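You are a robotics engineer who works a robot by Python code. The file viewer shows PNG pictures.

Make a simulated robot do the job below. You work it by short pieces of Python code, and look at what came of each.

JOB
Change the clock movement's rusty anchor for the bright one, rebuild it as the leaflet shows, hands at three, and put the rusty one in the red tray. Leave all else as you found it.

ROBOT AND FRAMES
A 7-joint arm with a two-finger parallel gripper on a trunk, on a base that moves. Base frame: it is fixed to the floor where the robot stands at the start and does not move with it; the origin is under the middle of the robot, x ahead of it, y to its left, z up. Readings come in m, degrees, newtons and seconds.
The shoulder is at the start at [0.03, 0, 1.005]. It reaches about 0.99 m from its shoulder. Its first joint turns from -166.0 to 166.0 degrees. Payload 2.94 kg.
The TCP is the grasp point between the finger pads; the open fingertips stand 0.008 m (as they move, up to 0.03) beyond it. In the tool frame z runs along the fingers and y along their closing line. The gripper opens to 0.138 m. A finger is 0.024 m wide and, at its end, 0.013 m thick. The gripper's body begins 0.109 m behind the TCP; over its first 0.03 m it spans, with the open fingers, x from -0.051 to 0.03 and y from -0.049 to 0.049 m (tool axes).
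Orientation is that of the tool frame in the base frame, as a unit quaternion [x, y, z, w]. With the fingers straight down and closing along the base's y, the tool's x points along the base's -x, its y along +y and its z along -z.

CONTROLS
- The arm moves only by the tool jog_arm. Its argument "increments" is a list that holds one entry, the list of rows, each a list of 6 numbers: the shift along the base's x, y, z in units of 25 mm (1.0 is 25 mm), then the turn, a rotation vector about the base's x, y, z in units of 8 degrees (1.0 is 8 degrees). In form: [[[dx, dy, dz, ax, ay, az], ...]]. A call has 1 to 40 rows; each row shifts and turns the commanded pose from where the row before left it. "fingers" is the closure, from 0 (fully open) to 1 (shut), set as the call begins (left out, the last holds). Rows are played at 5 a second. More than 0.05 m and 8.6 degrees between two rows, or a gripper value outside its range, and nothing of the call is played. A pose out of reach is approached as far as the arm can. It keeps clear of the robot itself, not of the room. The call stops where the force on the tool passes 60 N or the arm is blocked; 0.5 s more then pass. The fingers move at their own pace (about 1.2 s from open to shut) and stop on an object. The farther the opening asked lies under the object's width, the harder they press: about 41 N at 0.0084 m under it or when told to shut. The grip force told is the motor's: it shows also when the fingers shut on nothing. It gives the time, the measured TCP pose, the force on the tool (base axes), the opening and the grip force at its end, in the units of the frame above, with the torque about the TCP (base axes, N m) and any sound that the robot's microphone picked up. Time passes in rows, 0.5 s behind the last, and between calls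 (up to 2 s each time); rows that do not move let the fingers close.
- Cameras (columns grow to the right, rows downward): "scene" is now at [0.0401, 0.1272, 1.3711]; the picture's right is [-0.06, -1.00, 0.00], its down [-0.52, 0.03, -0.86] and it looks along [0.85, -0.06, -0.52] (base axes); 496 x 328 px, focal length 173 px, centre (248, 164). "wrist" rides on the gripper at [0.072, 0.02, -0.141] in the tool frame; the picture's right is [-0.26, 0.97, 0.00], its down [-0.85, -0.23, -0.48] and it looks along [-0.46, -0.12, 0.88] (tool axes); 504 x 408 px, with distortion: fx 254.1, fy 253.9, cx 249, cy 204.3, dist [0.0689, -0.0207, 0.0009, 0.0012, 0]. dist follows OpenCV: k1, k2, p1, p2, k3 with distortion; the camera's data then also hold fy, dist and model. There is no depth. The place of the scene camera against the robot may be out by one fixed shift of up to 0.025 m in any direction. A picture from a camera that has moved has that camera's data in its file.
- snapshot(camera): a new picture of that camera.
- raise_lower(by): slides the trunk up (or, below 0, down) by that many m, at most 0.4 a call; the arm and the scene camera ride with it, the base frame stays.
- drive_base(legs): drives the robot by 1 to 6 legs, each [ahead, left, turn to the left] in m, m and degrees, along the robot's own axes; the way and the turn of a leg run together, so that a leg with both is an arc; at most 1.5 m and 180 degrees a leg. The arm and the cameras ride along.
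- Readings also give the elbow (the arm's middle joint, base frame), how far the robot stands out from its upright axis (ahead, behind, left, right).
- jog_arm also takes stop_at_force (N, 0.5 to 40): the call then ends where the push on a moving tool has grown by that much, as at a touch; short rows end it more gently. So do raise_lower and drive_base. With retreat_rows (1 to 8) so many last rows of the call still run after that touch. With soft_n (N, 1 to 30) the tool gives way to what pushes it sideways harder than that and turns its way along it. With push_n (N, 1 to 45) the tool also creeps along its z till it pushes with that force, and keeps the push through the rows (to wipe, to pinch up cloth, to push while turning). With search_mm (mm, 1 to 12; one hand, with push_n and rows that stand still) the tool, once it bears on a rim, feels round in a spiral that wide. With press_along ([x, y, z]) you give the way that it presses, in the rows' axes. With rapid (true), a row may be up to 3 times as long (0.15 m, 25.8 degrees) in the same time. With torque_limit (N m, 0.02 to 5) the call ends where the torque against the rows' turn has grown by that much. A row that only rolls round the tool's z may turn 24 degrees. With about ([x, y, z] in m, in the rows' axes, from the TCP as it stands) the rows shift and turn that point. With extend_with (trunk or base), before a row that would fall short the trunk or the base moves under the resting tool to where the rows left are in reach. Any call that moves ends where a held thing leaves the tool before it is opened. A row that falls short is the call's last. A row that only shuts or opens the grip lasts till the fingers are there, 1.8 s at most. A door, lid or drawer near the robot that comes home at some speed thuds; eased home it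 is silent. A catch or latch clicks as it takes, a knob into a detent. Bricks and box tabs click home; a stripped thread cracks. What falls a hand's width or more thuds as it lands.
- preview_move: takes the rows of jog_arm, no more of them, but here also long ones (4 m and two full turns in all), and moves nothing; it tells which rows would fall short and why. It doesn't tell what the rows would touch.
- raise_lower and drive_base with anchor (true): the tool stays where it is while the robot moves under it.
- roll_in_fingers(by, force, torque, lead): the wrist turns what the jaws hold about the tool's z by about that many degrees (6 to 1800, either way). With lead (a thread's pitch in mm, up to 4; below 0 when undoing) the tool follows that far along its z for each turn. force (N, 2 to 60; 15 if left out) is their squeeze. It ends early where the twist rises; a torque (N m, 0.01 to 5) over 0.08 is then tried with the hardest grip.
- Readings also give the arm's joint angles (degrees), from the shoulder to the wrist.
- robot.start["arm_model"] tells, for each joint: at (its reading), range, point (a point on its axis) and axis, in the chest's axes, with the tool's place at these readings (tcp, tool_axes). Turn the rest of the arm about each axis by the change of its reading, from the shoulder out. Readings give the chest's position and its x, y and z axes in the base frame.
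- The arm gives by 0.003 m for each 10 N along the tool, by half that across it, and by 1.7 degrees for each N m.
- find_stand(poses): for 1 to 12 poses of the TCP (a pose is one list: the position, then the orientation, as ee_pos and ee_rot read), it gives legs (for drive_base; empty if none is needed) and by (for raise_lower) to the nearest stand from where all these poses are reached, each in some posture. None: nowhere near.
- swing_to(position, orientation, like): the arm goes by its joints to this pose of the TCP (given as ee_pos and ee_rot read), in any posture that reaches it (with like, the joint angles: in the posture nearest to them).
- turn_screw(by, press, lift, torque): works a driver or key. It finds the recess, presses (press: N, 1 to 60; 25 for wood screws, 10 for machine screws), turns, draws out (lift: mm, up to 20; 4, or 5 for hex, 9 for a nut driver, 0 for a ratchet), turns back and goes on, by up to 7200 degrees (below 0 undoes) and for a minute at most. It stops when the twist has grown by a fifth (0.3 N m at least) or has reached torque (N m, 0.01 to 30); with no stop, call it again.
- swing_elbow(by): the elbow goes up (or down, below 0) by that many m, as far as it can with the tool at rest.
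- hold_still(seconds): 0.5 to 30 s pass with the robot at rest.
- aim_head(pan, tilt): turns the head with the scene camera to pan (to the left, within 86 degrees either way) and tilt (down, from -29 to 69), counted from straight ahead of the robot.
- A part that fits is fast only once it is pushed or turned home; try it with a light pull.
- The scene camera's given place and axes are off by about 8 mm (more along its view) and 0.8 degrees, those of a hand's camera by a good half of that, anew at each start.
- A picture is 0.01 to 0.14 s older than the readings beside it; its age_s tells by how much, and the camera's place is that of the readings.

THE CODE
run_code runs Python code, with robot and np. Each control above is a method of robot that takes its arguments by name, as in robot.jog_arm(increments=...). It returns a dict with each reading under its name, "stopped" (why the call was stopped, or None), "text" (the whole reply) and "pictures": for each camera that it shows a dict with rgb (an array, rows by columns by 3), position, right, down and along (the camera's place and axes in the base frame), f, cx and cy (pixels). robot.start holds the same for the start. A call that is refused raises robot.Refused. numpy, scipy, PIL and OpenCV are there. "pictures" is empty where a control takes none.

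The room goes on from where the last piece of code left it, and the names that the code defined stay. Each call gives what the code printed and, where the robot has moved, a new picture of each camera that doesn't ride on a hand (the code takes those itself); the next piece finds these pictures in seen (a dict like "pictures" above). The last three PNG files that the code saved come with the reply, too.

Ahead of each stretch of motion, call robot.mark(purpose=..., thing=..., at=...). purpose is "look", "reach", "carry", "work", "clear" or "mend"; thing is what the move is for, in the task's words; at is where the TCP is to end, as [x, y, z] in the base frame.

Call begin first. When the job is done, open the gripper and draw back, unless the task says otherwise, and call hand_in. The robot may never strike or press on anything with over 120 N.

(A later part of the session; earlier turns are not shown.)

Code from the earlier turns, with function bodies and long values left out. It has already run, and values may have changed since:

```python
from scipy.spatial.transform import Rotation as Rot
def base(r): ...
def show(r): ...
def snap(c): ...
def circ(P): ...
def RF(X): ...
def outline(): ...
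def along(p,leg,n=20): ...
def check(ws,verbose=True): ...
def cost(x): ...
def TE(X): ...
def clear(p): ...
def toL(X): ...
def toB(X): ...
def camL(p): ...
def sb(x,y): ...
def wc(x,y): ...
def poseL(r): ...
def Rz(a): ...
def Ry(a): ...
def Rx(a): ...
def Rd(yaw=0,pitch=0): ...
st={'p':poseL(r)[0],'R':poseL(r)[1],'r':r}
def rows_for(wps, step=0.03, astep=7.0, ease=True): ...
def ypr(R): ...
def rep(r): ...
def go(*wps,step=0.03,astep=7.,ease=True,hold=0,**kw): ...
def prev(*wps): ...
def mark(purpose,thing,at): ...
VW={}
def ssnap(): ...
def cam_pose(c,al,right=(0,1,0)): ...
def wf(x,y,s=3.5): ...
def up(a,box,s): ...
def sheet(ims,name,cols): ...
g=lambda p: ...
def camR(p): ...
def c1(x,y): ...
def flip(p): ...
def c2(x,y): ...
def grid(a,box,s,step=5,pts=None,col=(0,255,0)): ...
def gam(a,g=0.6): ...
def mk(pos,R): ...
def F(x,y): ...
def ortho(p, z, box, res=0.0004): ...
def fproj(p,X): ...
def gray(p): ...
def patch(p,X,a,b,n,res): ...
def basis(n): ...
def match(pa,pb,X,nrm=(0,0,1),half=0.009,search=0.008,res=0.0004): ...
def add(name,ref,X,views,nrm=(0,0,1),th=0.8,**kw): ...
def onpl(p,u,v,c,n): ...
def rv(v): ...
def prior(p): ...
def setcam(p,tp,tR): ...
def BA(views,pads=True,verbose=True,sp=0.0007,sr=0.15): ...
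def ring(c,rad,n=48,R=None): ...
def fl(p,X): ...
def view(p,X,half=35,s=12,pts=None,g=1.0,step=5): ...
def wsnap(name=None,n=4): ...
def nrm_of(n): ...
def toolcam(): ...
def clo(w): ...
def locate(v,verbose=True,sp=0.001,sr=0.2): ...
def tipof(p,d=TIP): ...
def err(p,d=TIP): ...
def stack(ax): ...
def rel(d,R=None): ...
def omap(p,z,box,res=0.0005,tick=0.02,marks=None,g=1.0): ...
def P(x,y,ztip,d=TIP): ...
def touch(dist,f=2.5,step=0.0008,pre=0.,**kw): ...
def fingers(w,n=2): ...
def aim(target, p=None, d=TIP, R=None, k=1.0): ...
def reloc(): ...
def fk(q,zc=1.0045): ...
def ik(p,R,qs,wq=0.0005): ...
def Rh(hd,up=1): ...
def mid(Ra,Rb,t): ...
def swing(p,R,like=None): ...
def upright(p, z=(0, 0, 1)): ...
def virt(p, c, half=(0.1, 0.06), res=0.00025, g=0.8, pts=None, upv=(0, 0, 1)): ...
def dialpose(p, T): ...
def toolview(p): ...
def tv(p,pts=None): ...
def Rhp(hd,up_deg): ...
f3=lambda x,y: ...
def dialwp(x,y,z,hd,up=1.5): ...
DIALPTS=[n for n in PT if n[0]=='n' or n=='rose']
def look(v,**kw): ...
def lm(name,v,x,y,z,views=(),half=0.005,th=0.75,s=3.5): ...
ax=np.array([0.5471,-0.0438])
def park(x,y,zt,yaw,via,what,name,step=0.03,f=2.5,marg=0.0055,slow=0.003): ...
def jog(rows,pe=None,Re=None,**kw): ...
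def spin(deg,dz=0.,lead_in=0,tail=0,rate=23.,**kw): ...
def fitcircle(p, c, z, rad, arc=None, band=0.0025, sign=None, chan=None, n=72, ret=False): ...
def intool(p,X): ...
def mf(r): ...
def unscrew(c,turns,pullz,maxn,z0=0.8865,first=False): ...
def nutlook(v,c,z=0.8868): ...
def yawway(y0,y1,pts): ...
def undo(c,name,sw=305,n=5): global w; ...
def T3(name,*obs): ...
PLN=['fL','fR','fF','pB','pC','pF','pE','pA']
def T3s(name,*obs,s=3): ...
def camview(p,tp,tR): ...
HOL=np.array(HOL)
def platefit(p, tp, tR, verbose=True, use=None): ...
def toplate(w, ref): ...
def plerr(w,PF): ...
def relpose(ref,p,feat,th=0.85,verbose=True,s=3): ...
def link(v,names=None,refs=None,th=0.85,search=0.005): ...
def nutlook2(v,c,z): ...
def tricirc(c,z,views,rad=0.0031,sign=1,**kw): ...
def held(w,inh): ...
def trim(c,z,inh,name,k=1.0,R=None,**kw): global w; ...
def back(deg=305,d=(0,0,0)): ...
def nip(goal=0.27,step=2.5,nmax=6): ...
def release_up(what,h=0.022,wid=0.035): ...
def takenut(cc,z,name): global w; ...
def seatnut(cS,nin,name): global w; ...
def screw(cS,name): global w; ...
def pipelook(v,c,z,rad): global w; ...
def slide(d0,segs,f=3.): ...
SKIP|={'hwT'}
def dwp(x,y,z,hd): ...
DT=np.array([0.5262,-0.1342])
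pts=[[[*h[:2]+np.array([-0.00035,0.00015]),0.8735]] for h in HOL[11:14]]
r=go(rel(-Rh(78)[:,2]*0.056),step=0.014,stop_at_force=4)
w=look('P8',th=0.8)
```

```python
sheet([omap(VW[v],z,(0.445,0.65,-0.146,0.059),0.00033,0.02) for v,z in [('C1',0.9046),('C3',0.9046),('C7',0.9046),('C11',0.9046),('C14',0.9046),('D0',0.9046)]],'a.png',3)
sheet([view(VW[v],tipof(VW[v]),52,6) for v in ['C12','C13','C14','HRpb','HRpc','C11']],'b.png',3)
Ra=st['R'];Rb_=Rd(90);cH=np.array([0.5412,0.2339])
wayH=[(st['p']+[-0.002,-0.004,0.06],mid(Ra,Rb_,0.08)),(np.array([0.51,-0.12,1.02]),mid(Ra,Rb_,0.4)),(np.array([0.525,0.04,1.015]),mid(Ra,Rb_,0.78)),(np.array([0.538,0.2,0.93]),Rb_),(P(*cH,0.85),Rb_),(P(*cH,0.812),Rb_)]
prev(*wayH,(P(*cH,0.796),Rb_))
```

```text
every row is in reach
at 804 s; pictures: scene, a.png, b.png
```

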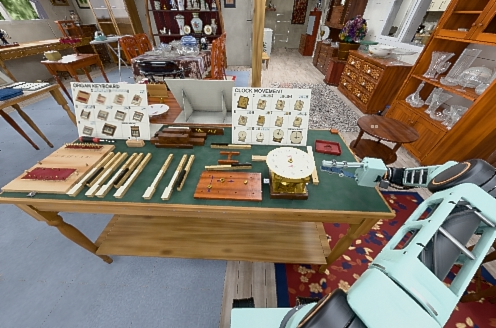

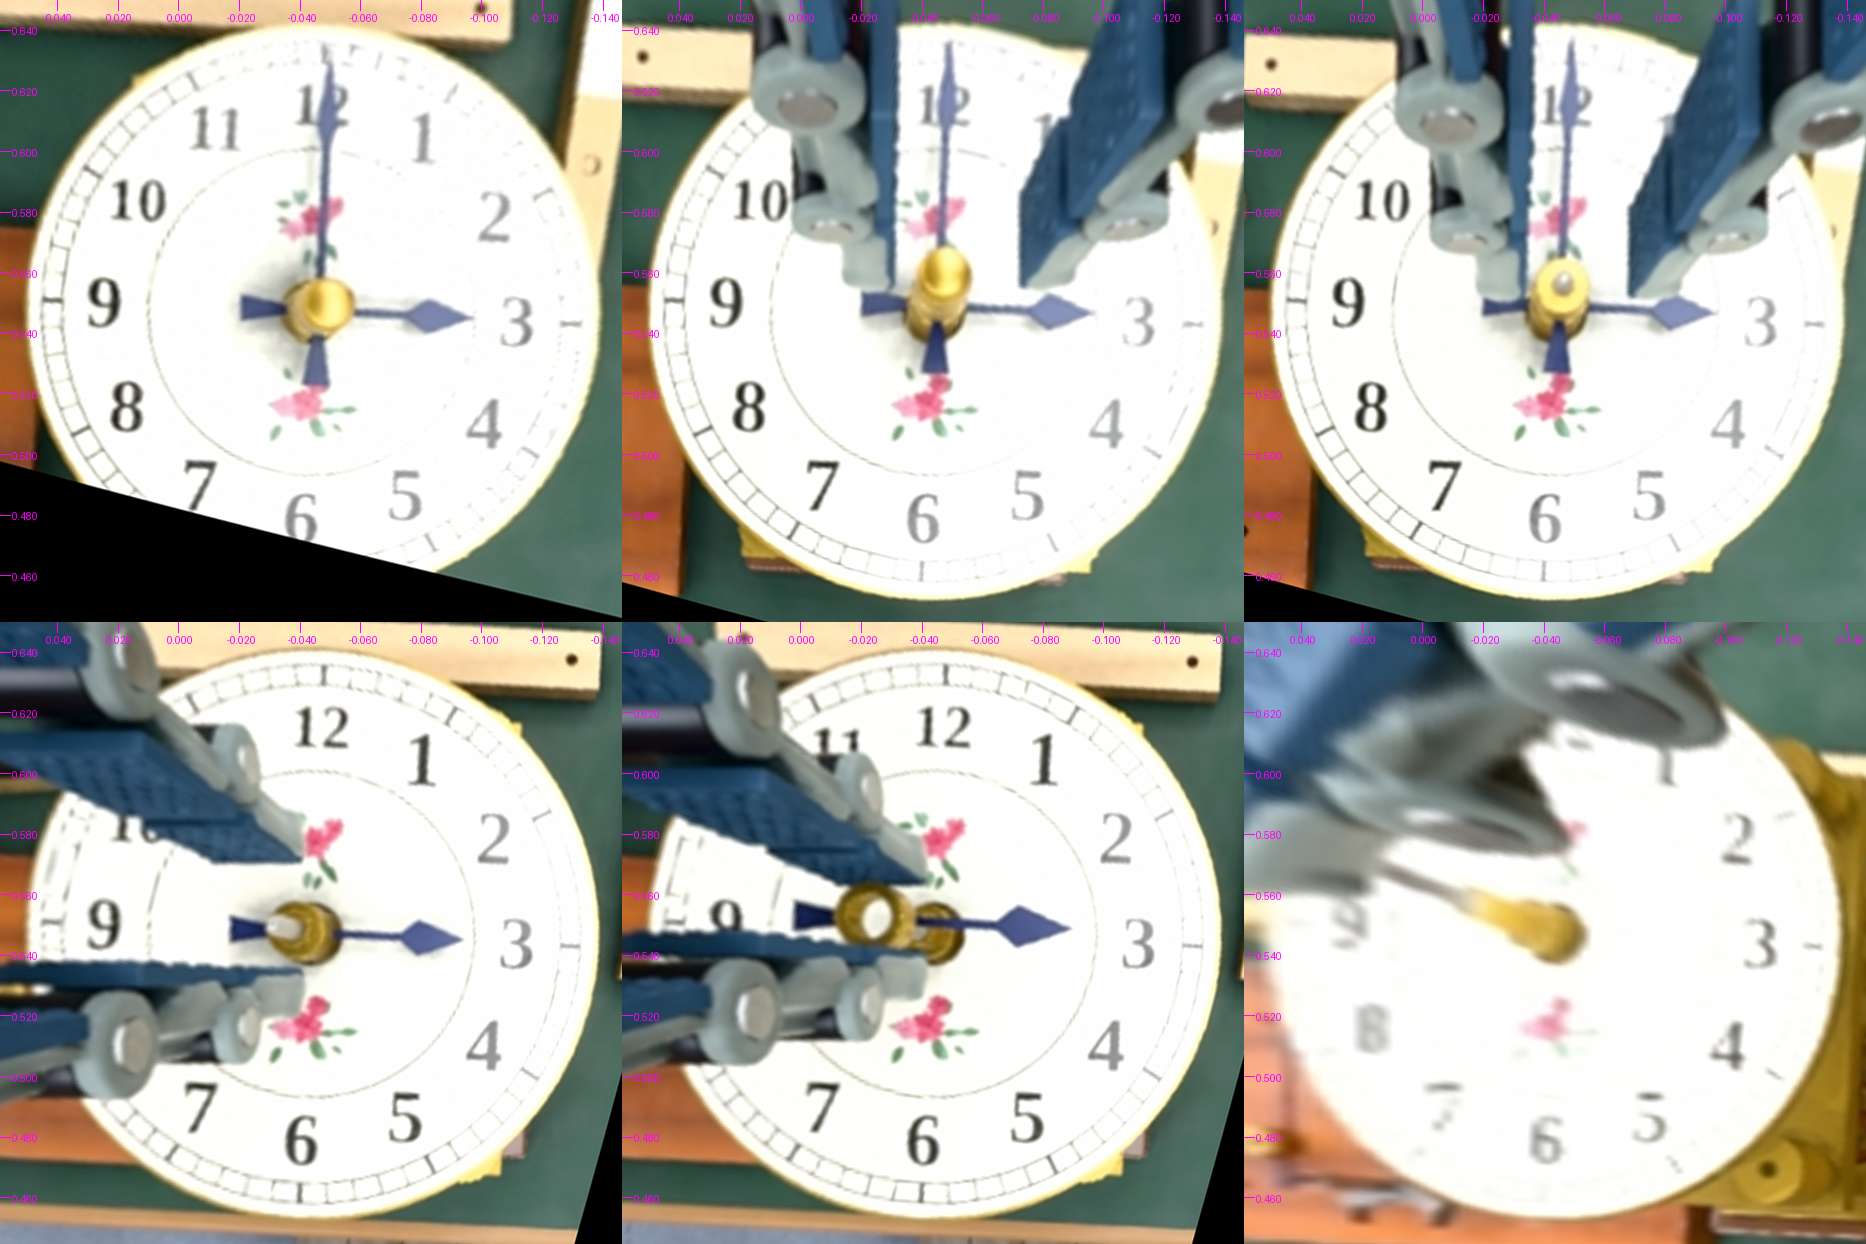

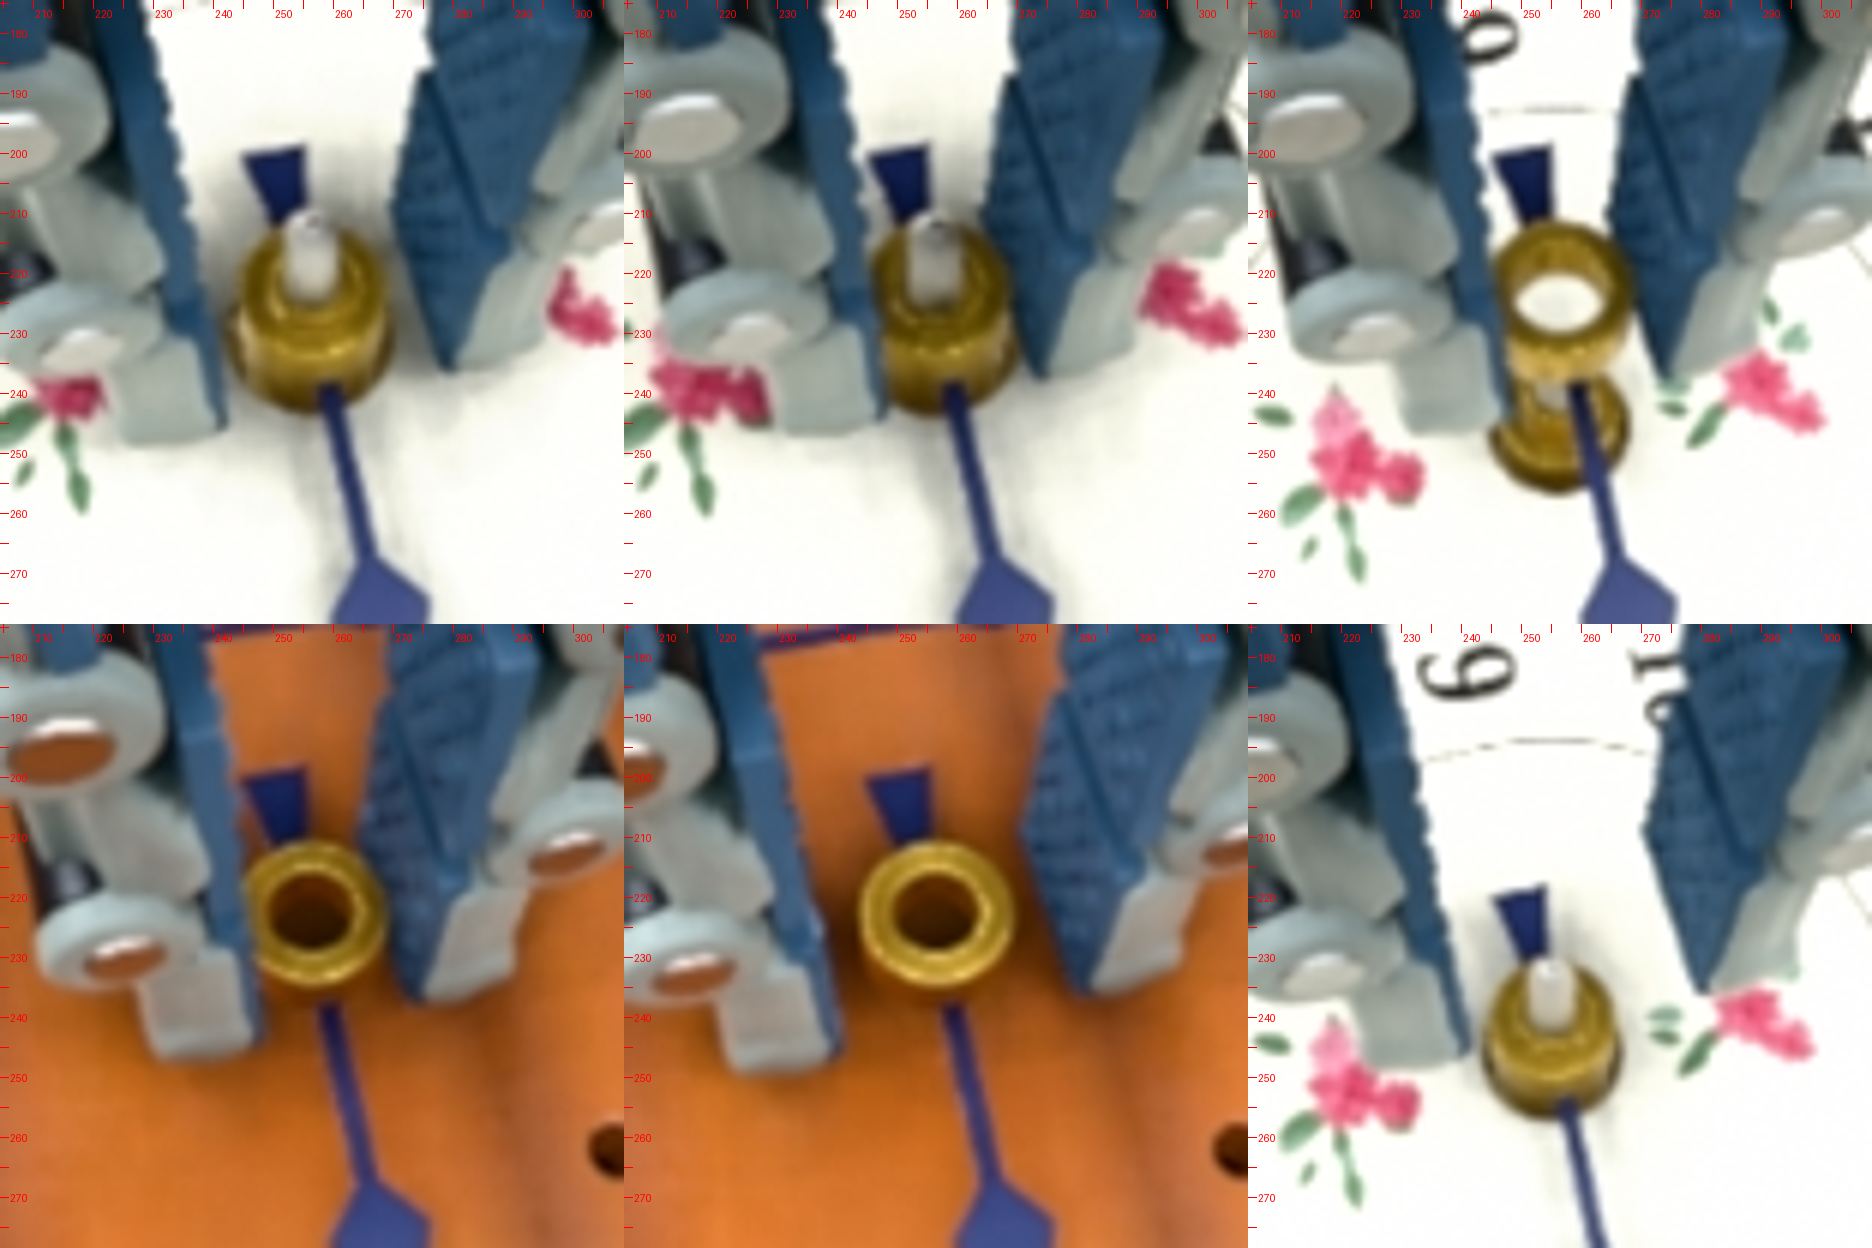

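```python
SKIP|=set(PLN)|{'d8','d9'}
mark('reach','hour hand',P(*cH,0.796));o=np.array([0.0,0.001,0])
wayH[-2]=(P(*cH,0.85)+o,Rb_);wayH[-1]=(P(*cH,0.811)+o,Rb_)
r=go(*wayH,step=0.032,astep=7,hold=1,fingers=clo(0.028))
zH=0.8035
cc,i=pipelook('Q0',cH,zH,0.0054)
for v in ['HRpb','HRpc']:
    p=VW[v];c_=fitcircle(p,tipof(p)[:2],zH,0.0054,band=0.0015,sign=1)[0];want=intool(p,[*c_,zH]);print(v,want*1e3)
view(w,[*cc,0.80],55,8,pts=[ring([*cc,zH],0.0054,16)]).save('a.png')
```

```text
t 809.2 p [0.5384 0.2348 0.8378] ypr [90.12 -0.    0.  ] F [-0.   0.4  0.9] T [-0.02  0.   -0.01] w 0.0286 f 0.2 q [-6.1, 40.8, 28.1, 84.8, -20.9, 59.6, -51.0] ["joints allow a turn about the tool's z of: [270.0, -140.0]"]
Q0 4 pts med 0.08 max 0.12 est [0.5397 0.2342 0.8376] est-cmd [-1.53 -0.68 -1.44] [-0.05 -0.17  0.05]
   bore [0.5412 0.2344] 0.00507 0.07 in tool [-0.22 -1.39 34.06] tip [0.5398 0.2342 0.8096]
HRpb [-0.6275  0.0779 20.2093]
HRpc [-0.5605 -0.0374 20.2617]
at 809 s; pictures: scene, a.png
```

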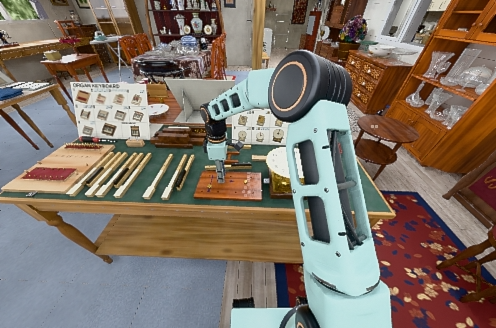

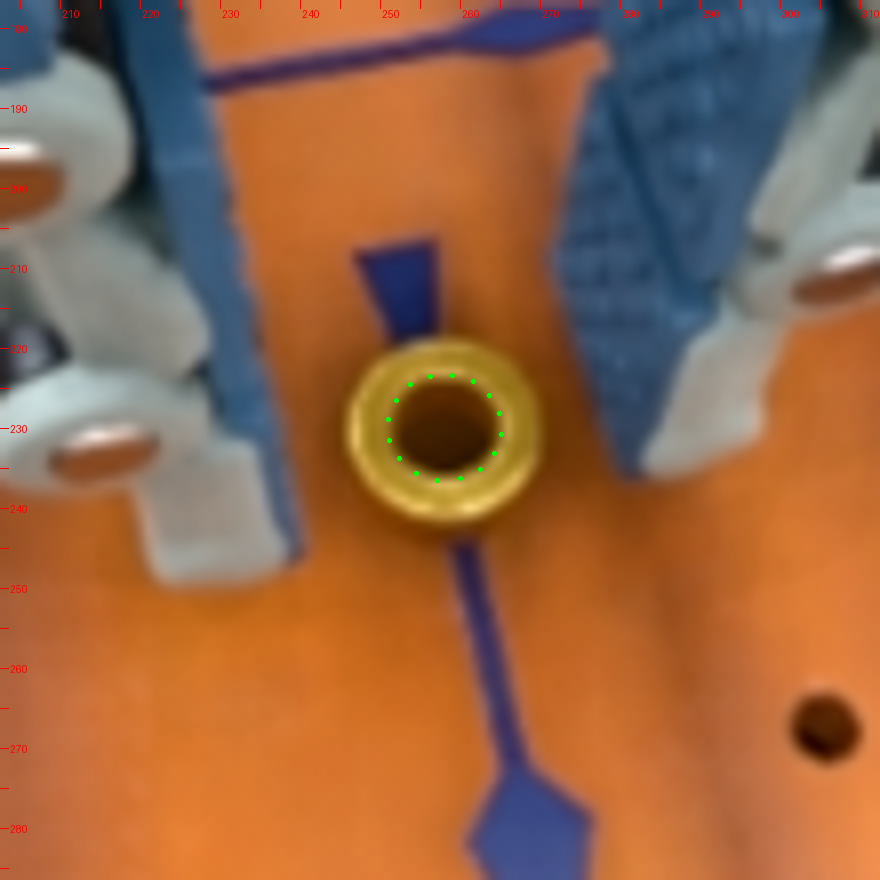

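```python
def takehub(cc,i,z,rad,want,wid,name):
    d=w['eR']@(i-want)
    r=go(rel(d*[1,1,0.5]),rel(d+[0,0,0.0003]),step=0.004,hold=1,stop_at_force=3);assert not r['stopped']
    cc,i=pipelook(name+'a',cc,z,rad);e=i-want
    if abs(e[1])>0.0007 or abs(e[0])>0.001 or abs(e[2])>0.001:
        r=go(rel(w['eR']@e*0.8),ease=False);cc,i=pipelook(name+'a',cc,z,rad)
    r=fingers(wid,2)
    return pipelook(name+'b',cc,z,rad)
want=np.array([-0.0006,0.00003,0.02022])
cc,i=takehub(cc,i,zH,0.0052,want,0.012,'Q1');hin=i.copy()
sheet([view(VW[v],tipof(VW[v])+[0,-0.012,0],55,8) for v in ['Q1b','C13']],'a.png',2)
```

```text
t 811.0 p [0.5396 0.2338 0.8234] ypr [90.12  0.06 -0.1 ] F [ 1.  -0.8  0.5] T [-0.01 -0.03  0.03] w 0.0286 f 0.4 q [-6.3, 41.9, 27.7, 85.1, -21.4, 58.2, -50.8] ["joints allow a turn about the tool's z of: [270.0, -140.0]"]
Q1a 4 pts med 0.05 max 0.07 est [0.5412 0.2341 0.824 ] est-cmd [-1.47 -0.44 -1.43] [-0.01 -0.15  0.12]
   bore [0.541  0.2344] 0.00506 0.01 in tool [-0.33  0.23 20.53] tip [0.5413 0.2341 0.796 ]
t 812.0 p [0.5396 0.2338 0.8233] ypr [90.12  0.06 -0.1 ] F [ 0.3  0.1 -0.8] T [0.05 0.02 0.  ] w 0.0178 f 20.4 q [-6.3, 41.9, 27.7, 85.1, -21.4, 58.2, -50.8] ['mean force: [0.17, 0.16, -0.23]', "joints allow a turn about the tool's z of: [270.0, -140.0]"]
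Q1b 3 pts med 0.03 max 0.03 est [0.5413 0.234  0.8239] est-cmd [-1.4  -0.49 -1.56] [-0.01 -0.07  0.15]
   bore [0.5413 0.2344] 0.0051 0.01 in tool [-0.41  0.04 20.4 ] tip [0.5413 0.234  0.7959]
at 812 s; pictures: scene, a.png
```

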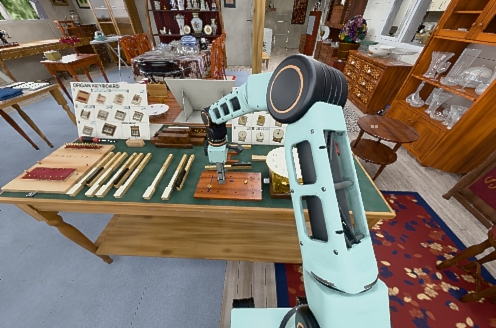

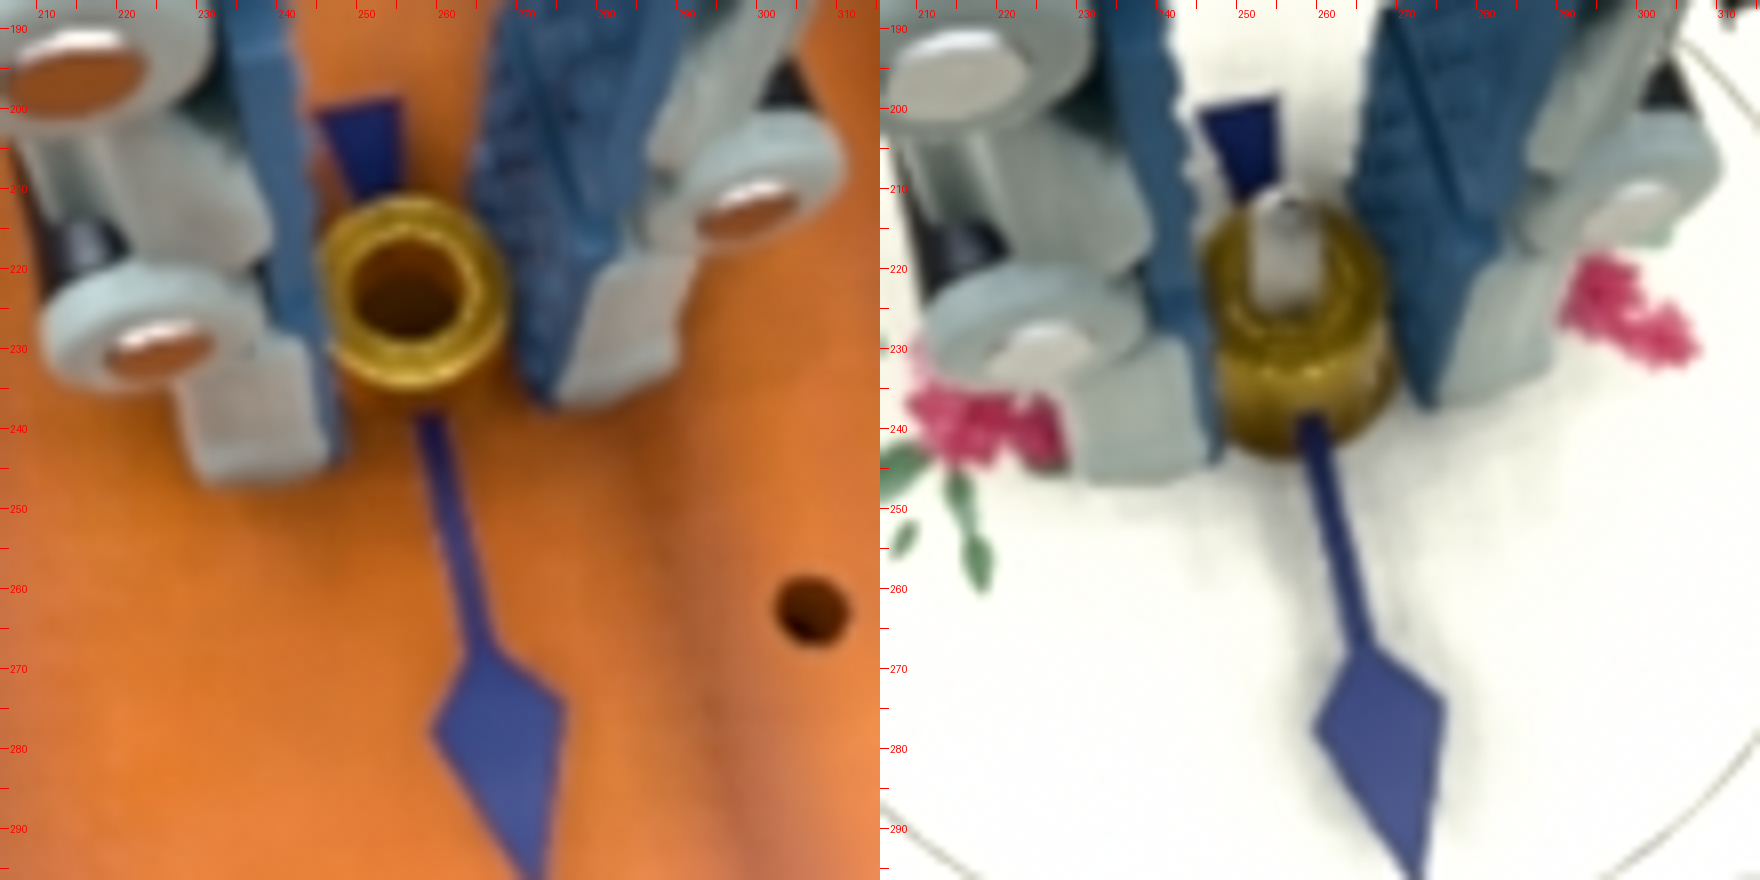

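```python
SKIP-=set(DIALPTS)
mark('carry','hour hand',P(*ax,0.912));o=np.array([0.0012,0.0003,0.001]);R9=Rd(89.9)
r=go(rel([0,0,0.02]),(P(0.543,0.222,0.865),R9),(P(0.545,0.16,0.93),R9),(P(0.547,0.06,0.96),R9),(P(0.548,-0.03,0.959),R9),(P(*ax,0.953)+o,R9),(P(*ax,0.943)+o,R9),step=0.024,hold=1)
w=look('Q2',th=0.8);print(tipof(w),held(w,hin))
sheet([view(VW[v],tipof(VW[v])+[0,0,-0.008],32,13,pts=[ring([*ax,0.9046],0.0105,16)]) for v in ['Q2','C14']],'a.png',2)
```

```text
t 816.0 p [ 0.5455 -0.0437  0.9712] ypr [90.12  0.06 -0.1 ] F [ 0.3  0.3 -1. ] T [-0.01 -0.   -0.01] w 0.0178 f 21.0 q [23.9, 25.4, 26.4, 85.0, -11.6, 72.2, -86.3] ["joints allow a turn about the tool's z of: [280.0, -120.0]"]
Q2 17 pts med 0.14 max 0.76 est [ 0.5469 -0.0444  0.9716] est-cmd [-1.37 -0.86 -0.37] [ 0.02 -0.09  0.23]
[ 0.547  -0.0443  0.9436] [ 0.5469 -0.0439  0.9512]
at 816 s; pictures: scene, a.png
```

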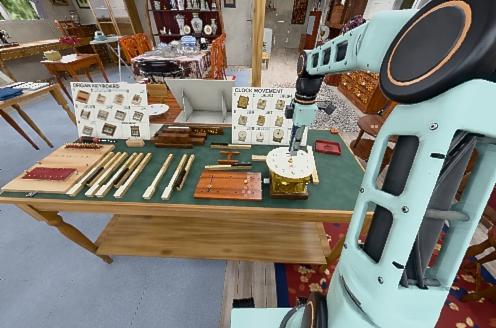

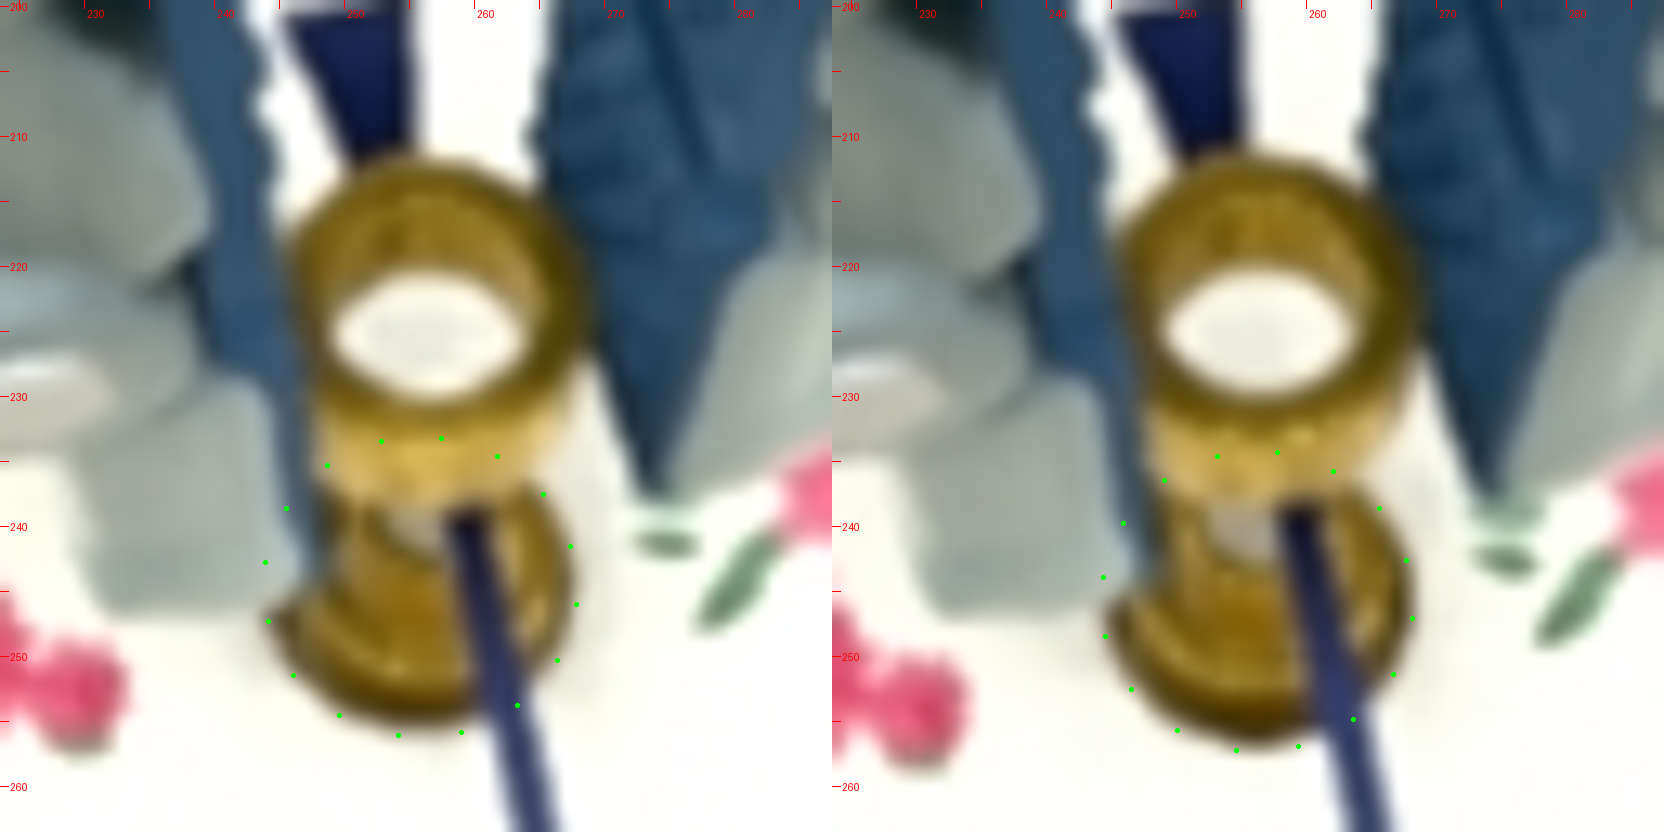

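```python
r=slide([0.0001,0.0003,-0.003],[(0.015,0.003),(0.017,0.0009)],f=4)
w=look('Q3',th=0.8);print(tipof(w))
sheet([view(VW[v],tipof(VW[v])+[0,-0.012,0],55,8) for v in ['Q3','C13']],'a.png',2)
```

```text
t 819.4 p [ 0.5466 -0.043   0.9487] ypr [90.12 -0.    0.  ] F [-1.  -0.   0.3] T [ 0.02 -0.03 -0.01] w 0.0178 f 21.2 q [23.7, 26.4, 26.1, 87.2, -12.0, 69.2, -85.8] ["joints allow a turn about the tool's z of: [280.0, -120.0]", "stopped in row 14: the force on the tool changed by as much as was asked; the commanded pose now lies on the row's line, as far along as the tool got"]
Q3 15 pts med 0.14 max 0.82 est [ 0.547  -0.0438  0.9501] est-cmd [-1.41 -0.57  1.39] [ 0.07 -0.1   0.22]
[ 0.547  -0.0437  0.9221]
at 819 s; pictures: scene, a.png
```

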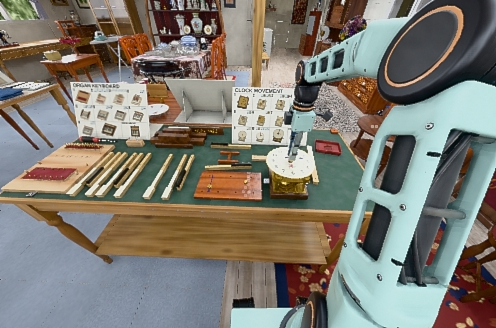

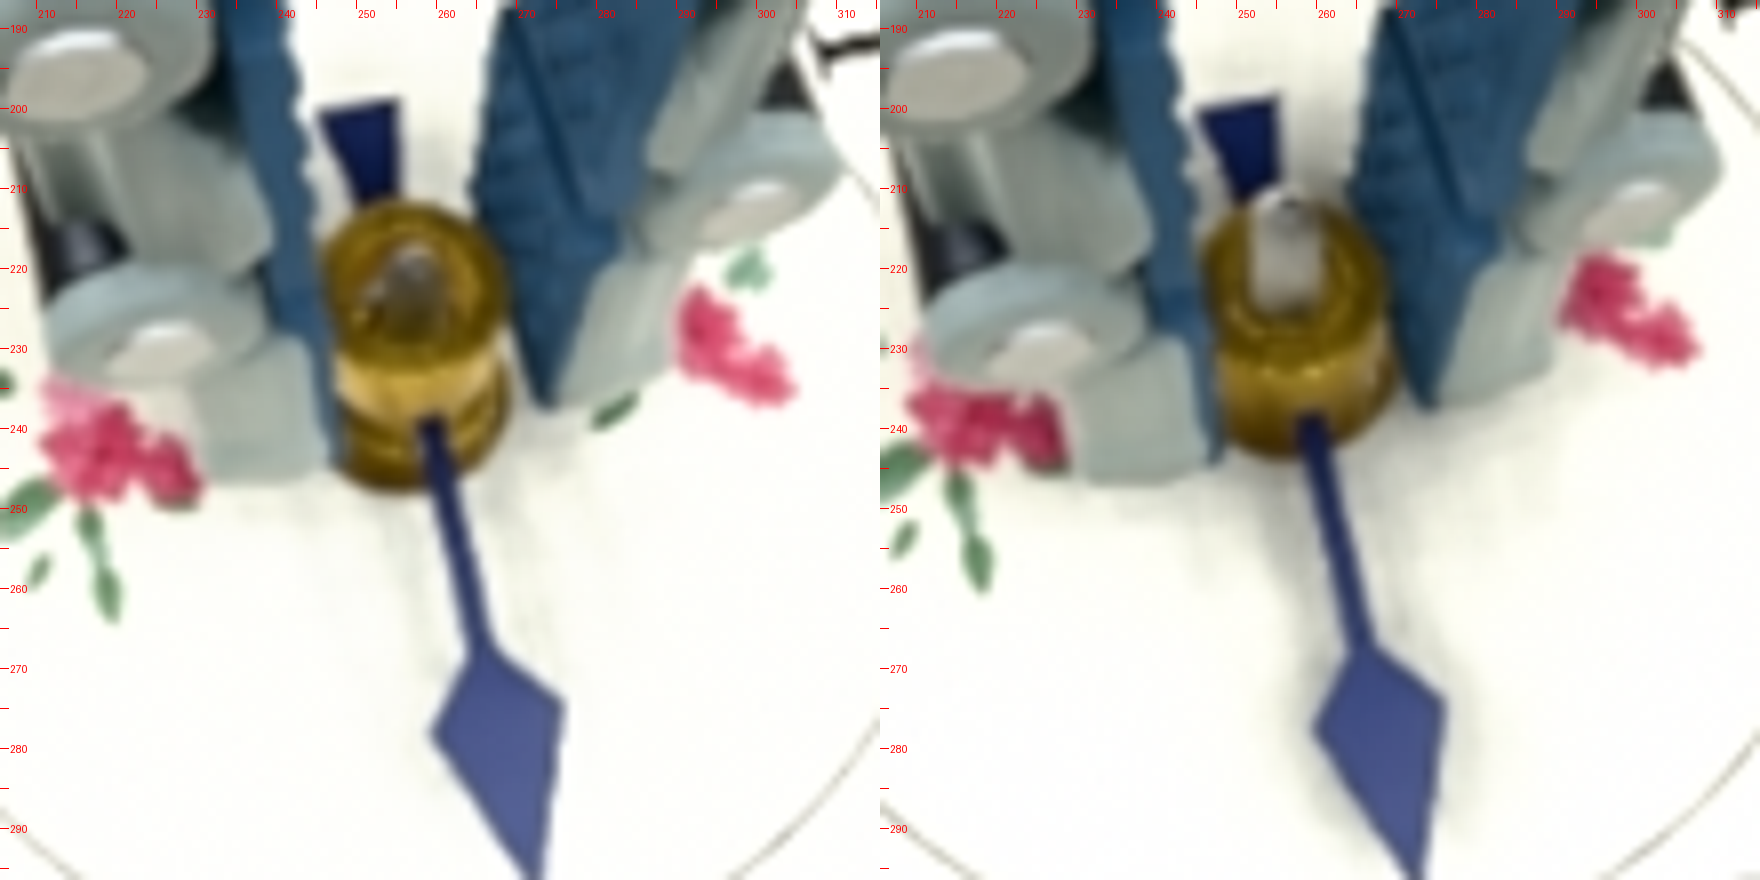

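```python
def axview(v,zs,half=17,s=24):
    p=VW[v];hh=intool(VW['Q1b'],[*cc,zH]);pts=[]
    for z,rad in zs:
        zt=p['ep'][2]-z;pts.append(ring(p['ep']+p['eR']@[hh[0],hh[1],zt],rad,20))
    return view(p,tipof(p)+[0,0,0.008],half,s,pts=pts,g=0.7)
sheet([axview('Q3',[(0.9305,0.003),(0.9355,0.0008)]),axview('C13',[(0.9305,0.003),(0.9355,0.0008)])],'a.png',2)
```

```text
at 819 s; pictures: a.png
```

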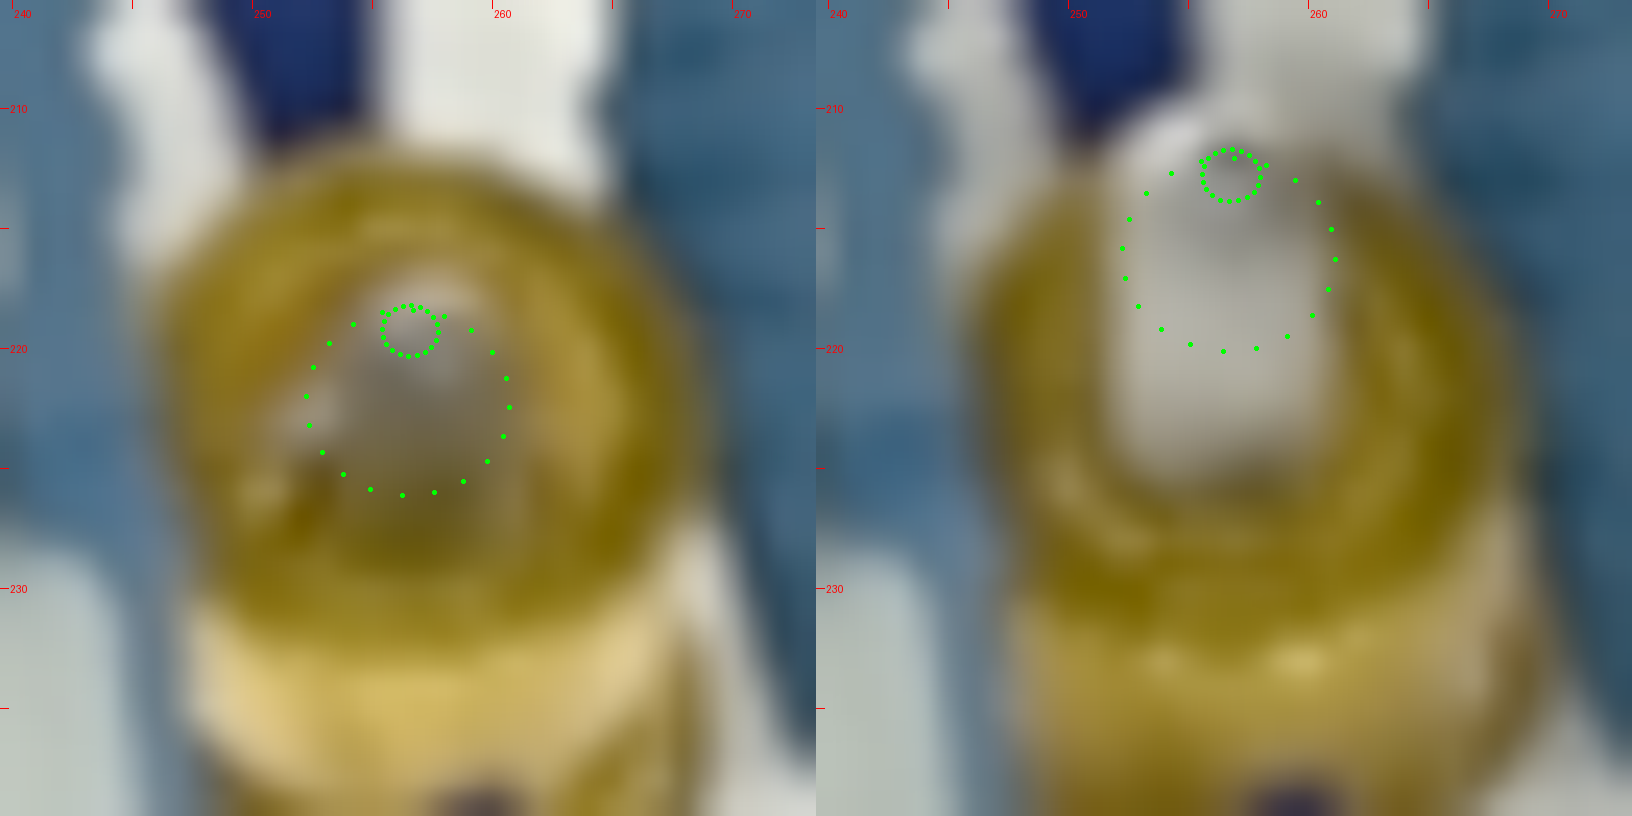

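```python
r=go(rel([0.0006,-0.0004,0.001]),ease=False)
w=look('Q4',th=0.8);print(tipof(w));axview('Q4',[(0.9305,0.003),(0.9355,0.0008)]).save('a.png')
```

```text
t 819.9 p [ 0.5478 -0.0427  0.9506] ypr [90.12  0.06 -0.1 ] F [ 0.4 -0.1 -0.8] T [-0.02 -0.01  0.  ] w 0.0178 f 21.1 q [23.6, 26.5, 26.1, 86.8, -12.1, 69.4, -85.8] ["joints allow a turn about the tool's z of: [280.0, -120.0]"]
Q4 15 pts med 0.23 max 0.73 est [ 0.5481 -0.0438  0.9509] est-cmd [-0.91 -0.18  1.23] [ 0.05 -0.13  0.22]
[ 0.5482 -0.0438  0.9229]
at 820 s; pictures: scene, a.png
```

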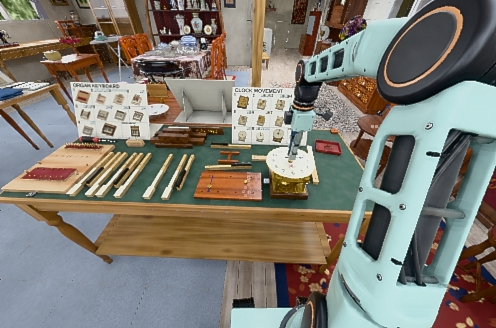

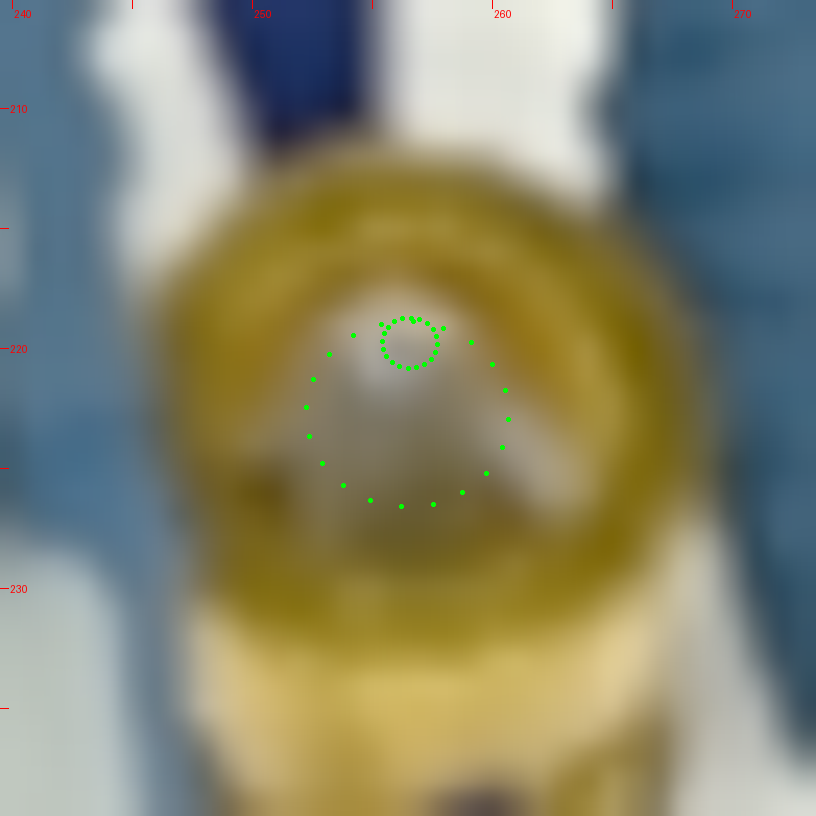

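```python
r=slide([-0.0003,-0.0001,-0.0006],[(0.0145,0.0008)],f=4)
w=look('Q5',th=0.8);print(tipof(w))
sheet([view(VW[v],tipof(VW[v])+[0,-0.012,0],55,8) for v in ['Q5','C13']],'a.png',2)
```

```text
t 824.0 p [ 0.5467 -0.0434  0.939 ] ypr [90.12  0.06 -0.1 ] F [-0.5  0.9  0.1] T [-0.03 -0.05  0.  ] w 0.0178 f 21.0 q [23.6, 27.0, 25.9, 87.9, -12.3, 67.9, -85.7] ["joints allow a turn about the tool's z of: [310.0, -120.0]", "stopped in row 18: the force on the tool changed by as much as was asked; the commanded pose now lies on the row's line, as far along as the tool got"]
Q5 14 pts med 0.27 max 1.14 est [ 0.5479 -0.0445  0.9401] est-cmd [-0.78 -0.79  1.13] [ 0.06 -0.1   0.22]
[ 0.548  -0.0445  0.9121]
at 824 s; pictures: scene, a.png
```

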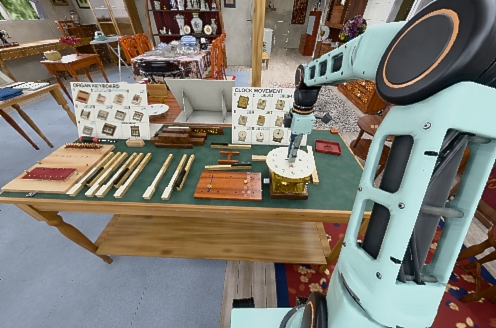

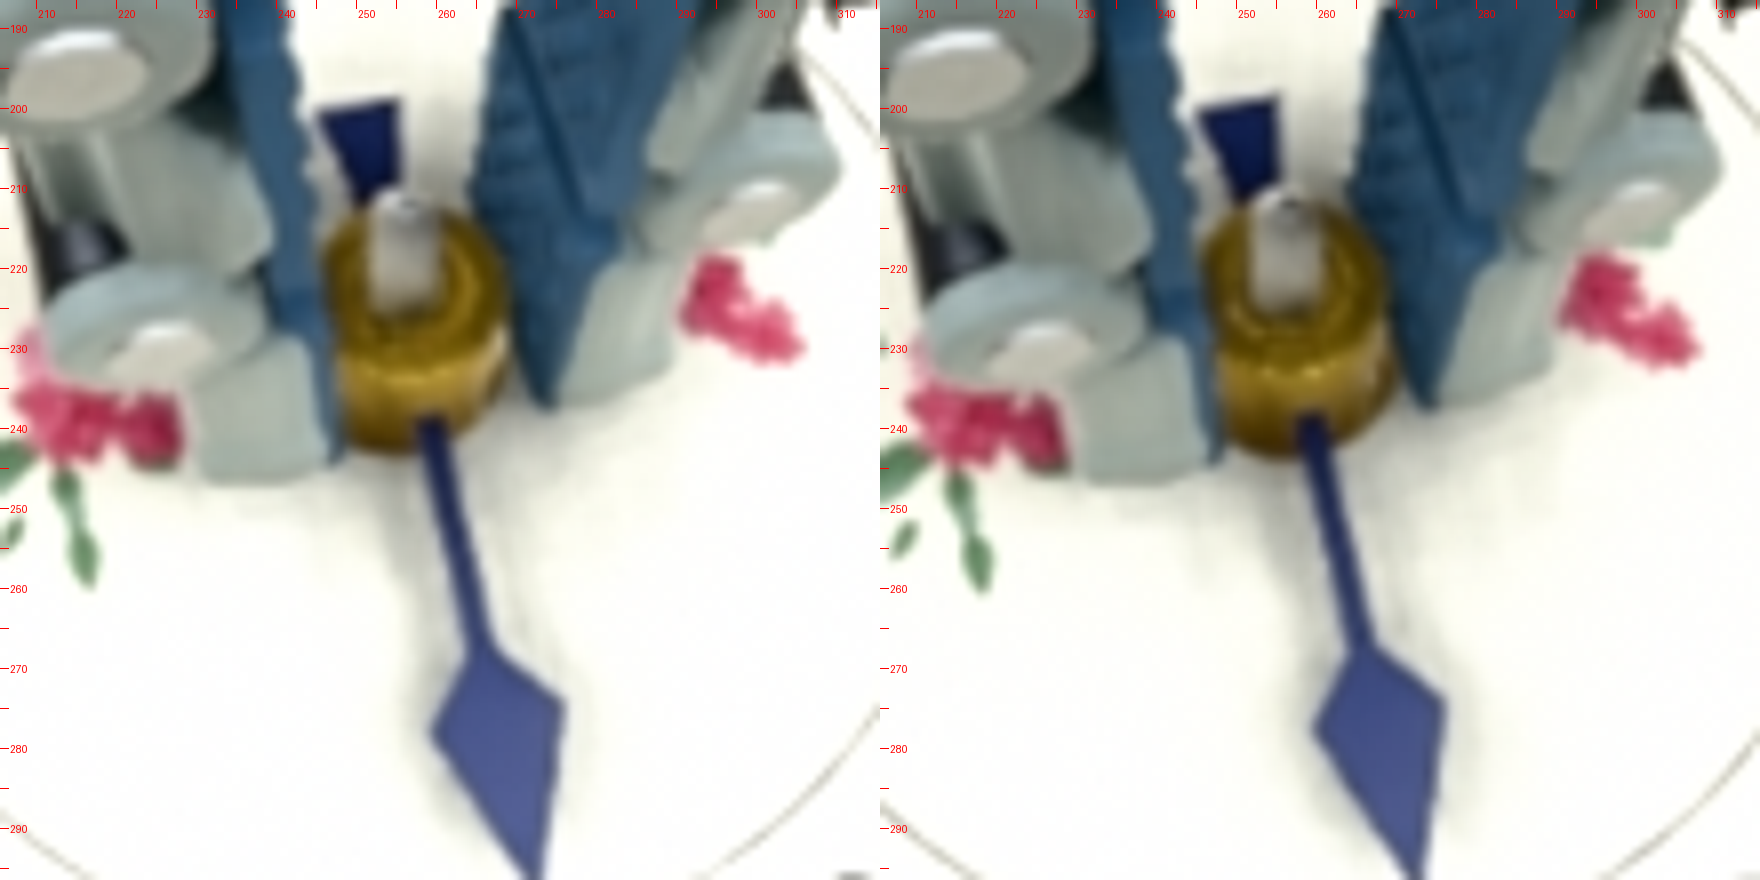

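```python
r=release_up('hour hand',h=0.034,wid=0.027)
w=look('Q6',th=0.8)
cM=np.array([0.505,0.2847]);zM=0.8035
mark('reach','minute hand',P(*cM,0.796));o=np.array([0.001,0.0005,0.0]);R0=Rd(0)
r=go((P(0.545,-0.02,0.958),Rd(83)),(P(0.53,0.11,0.945),Rd(48)),(P(0.511,0.245,0.885),Rd(12)),(P(*cM,0.845)+o,R0),(P(*cM,0.811)+o,R0),step=0.032,astep=8,hold=1)
cc,i=pipelook('R0',cM,zM,0.0032)
for v in ['B5','B6']:
    p=VW[v];c_=fitcircle(p,tipof(p)[:2],zM,0.0032,band=0.0015,sign=1)[0];want=intool(p,[*c_,zM]);print(v,want*1e3)
sheet([omap(VW[v],0.9046,(0.445,0.65,-0.146,0.059),0.00025,0.02) for v in ['Q6','C11']],'a.png',2)
sheet([view(VW[v],tipof(VW[v]),52,6) for v in ['R0','B5','B6','C8','C9','C10']],'b.png',3)
```

```text
t 825.5 p [ 0.5467 -0.0431  0.9733] ypr [90.12  0.06 -0.1 ] F [ 0.9  0.8 -0.1] T [ 0.01  0.03 -0.02] w 0.0271 f 0.1 q [23.8, 25.5, 26.2, 84.4, -11.4, 72.7, -86.5] ["joints allow a turn about the tool's z of: [280.0, -120.0]"]
Q6 19 pts med 0.16 max 0.82 est [ 0.5478 -0.0449  0.9737] est-cmd [-0.9  -1.16  0.68] [ 0.07 -0.13  0.24]
t 828.8 p [0.5036 0.2859 0.8396] ypr [ 0.02  0.03 -0.36] F [-0.7  0.2  0.2] T [0.01 0.04 0.  ] w 0.0271 f 0.1 q [-22.3, 37.3, 12.9, 86.4, -9.5, 57.5, 37.8] ["joints allow a turn about the tool's z of: [180.0, -240.0]"]
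R0 5 pts med 0.06 max 0.17 est [0.5041 0.286  0.84  ] est-cmd [-1.95  0.78  1.02] [-0.33 -0.03  0.02]
   bore [0.5042 0.2846] 0.00293 0.08 in tool [-0.08 -1.22 36.52] tip [0.5041 0.2858 0.812 ]
B5 [ 1.1111 -0.0203 19.992 ]
B6 [ 0.9098  0.0209 20.6254]
at 829 s; pictures: scene, a.png, b.png
```

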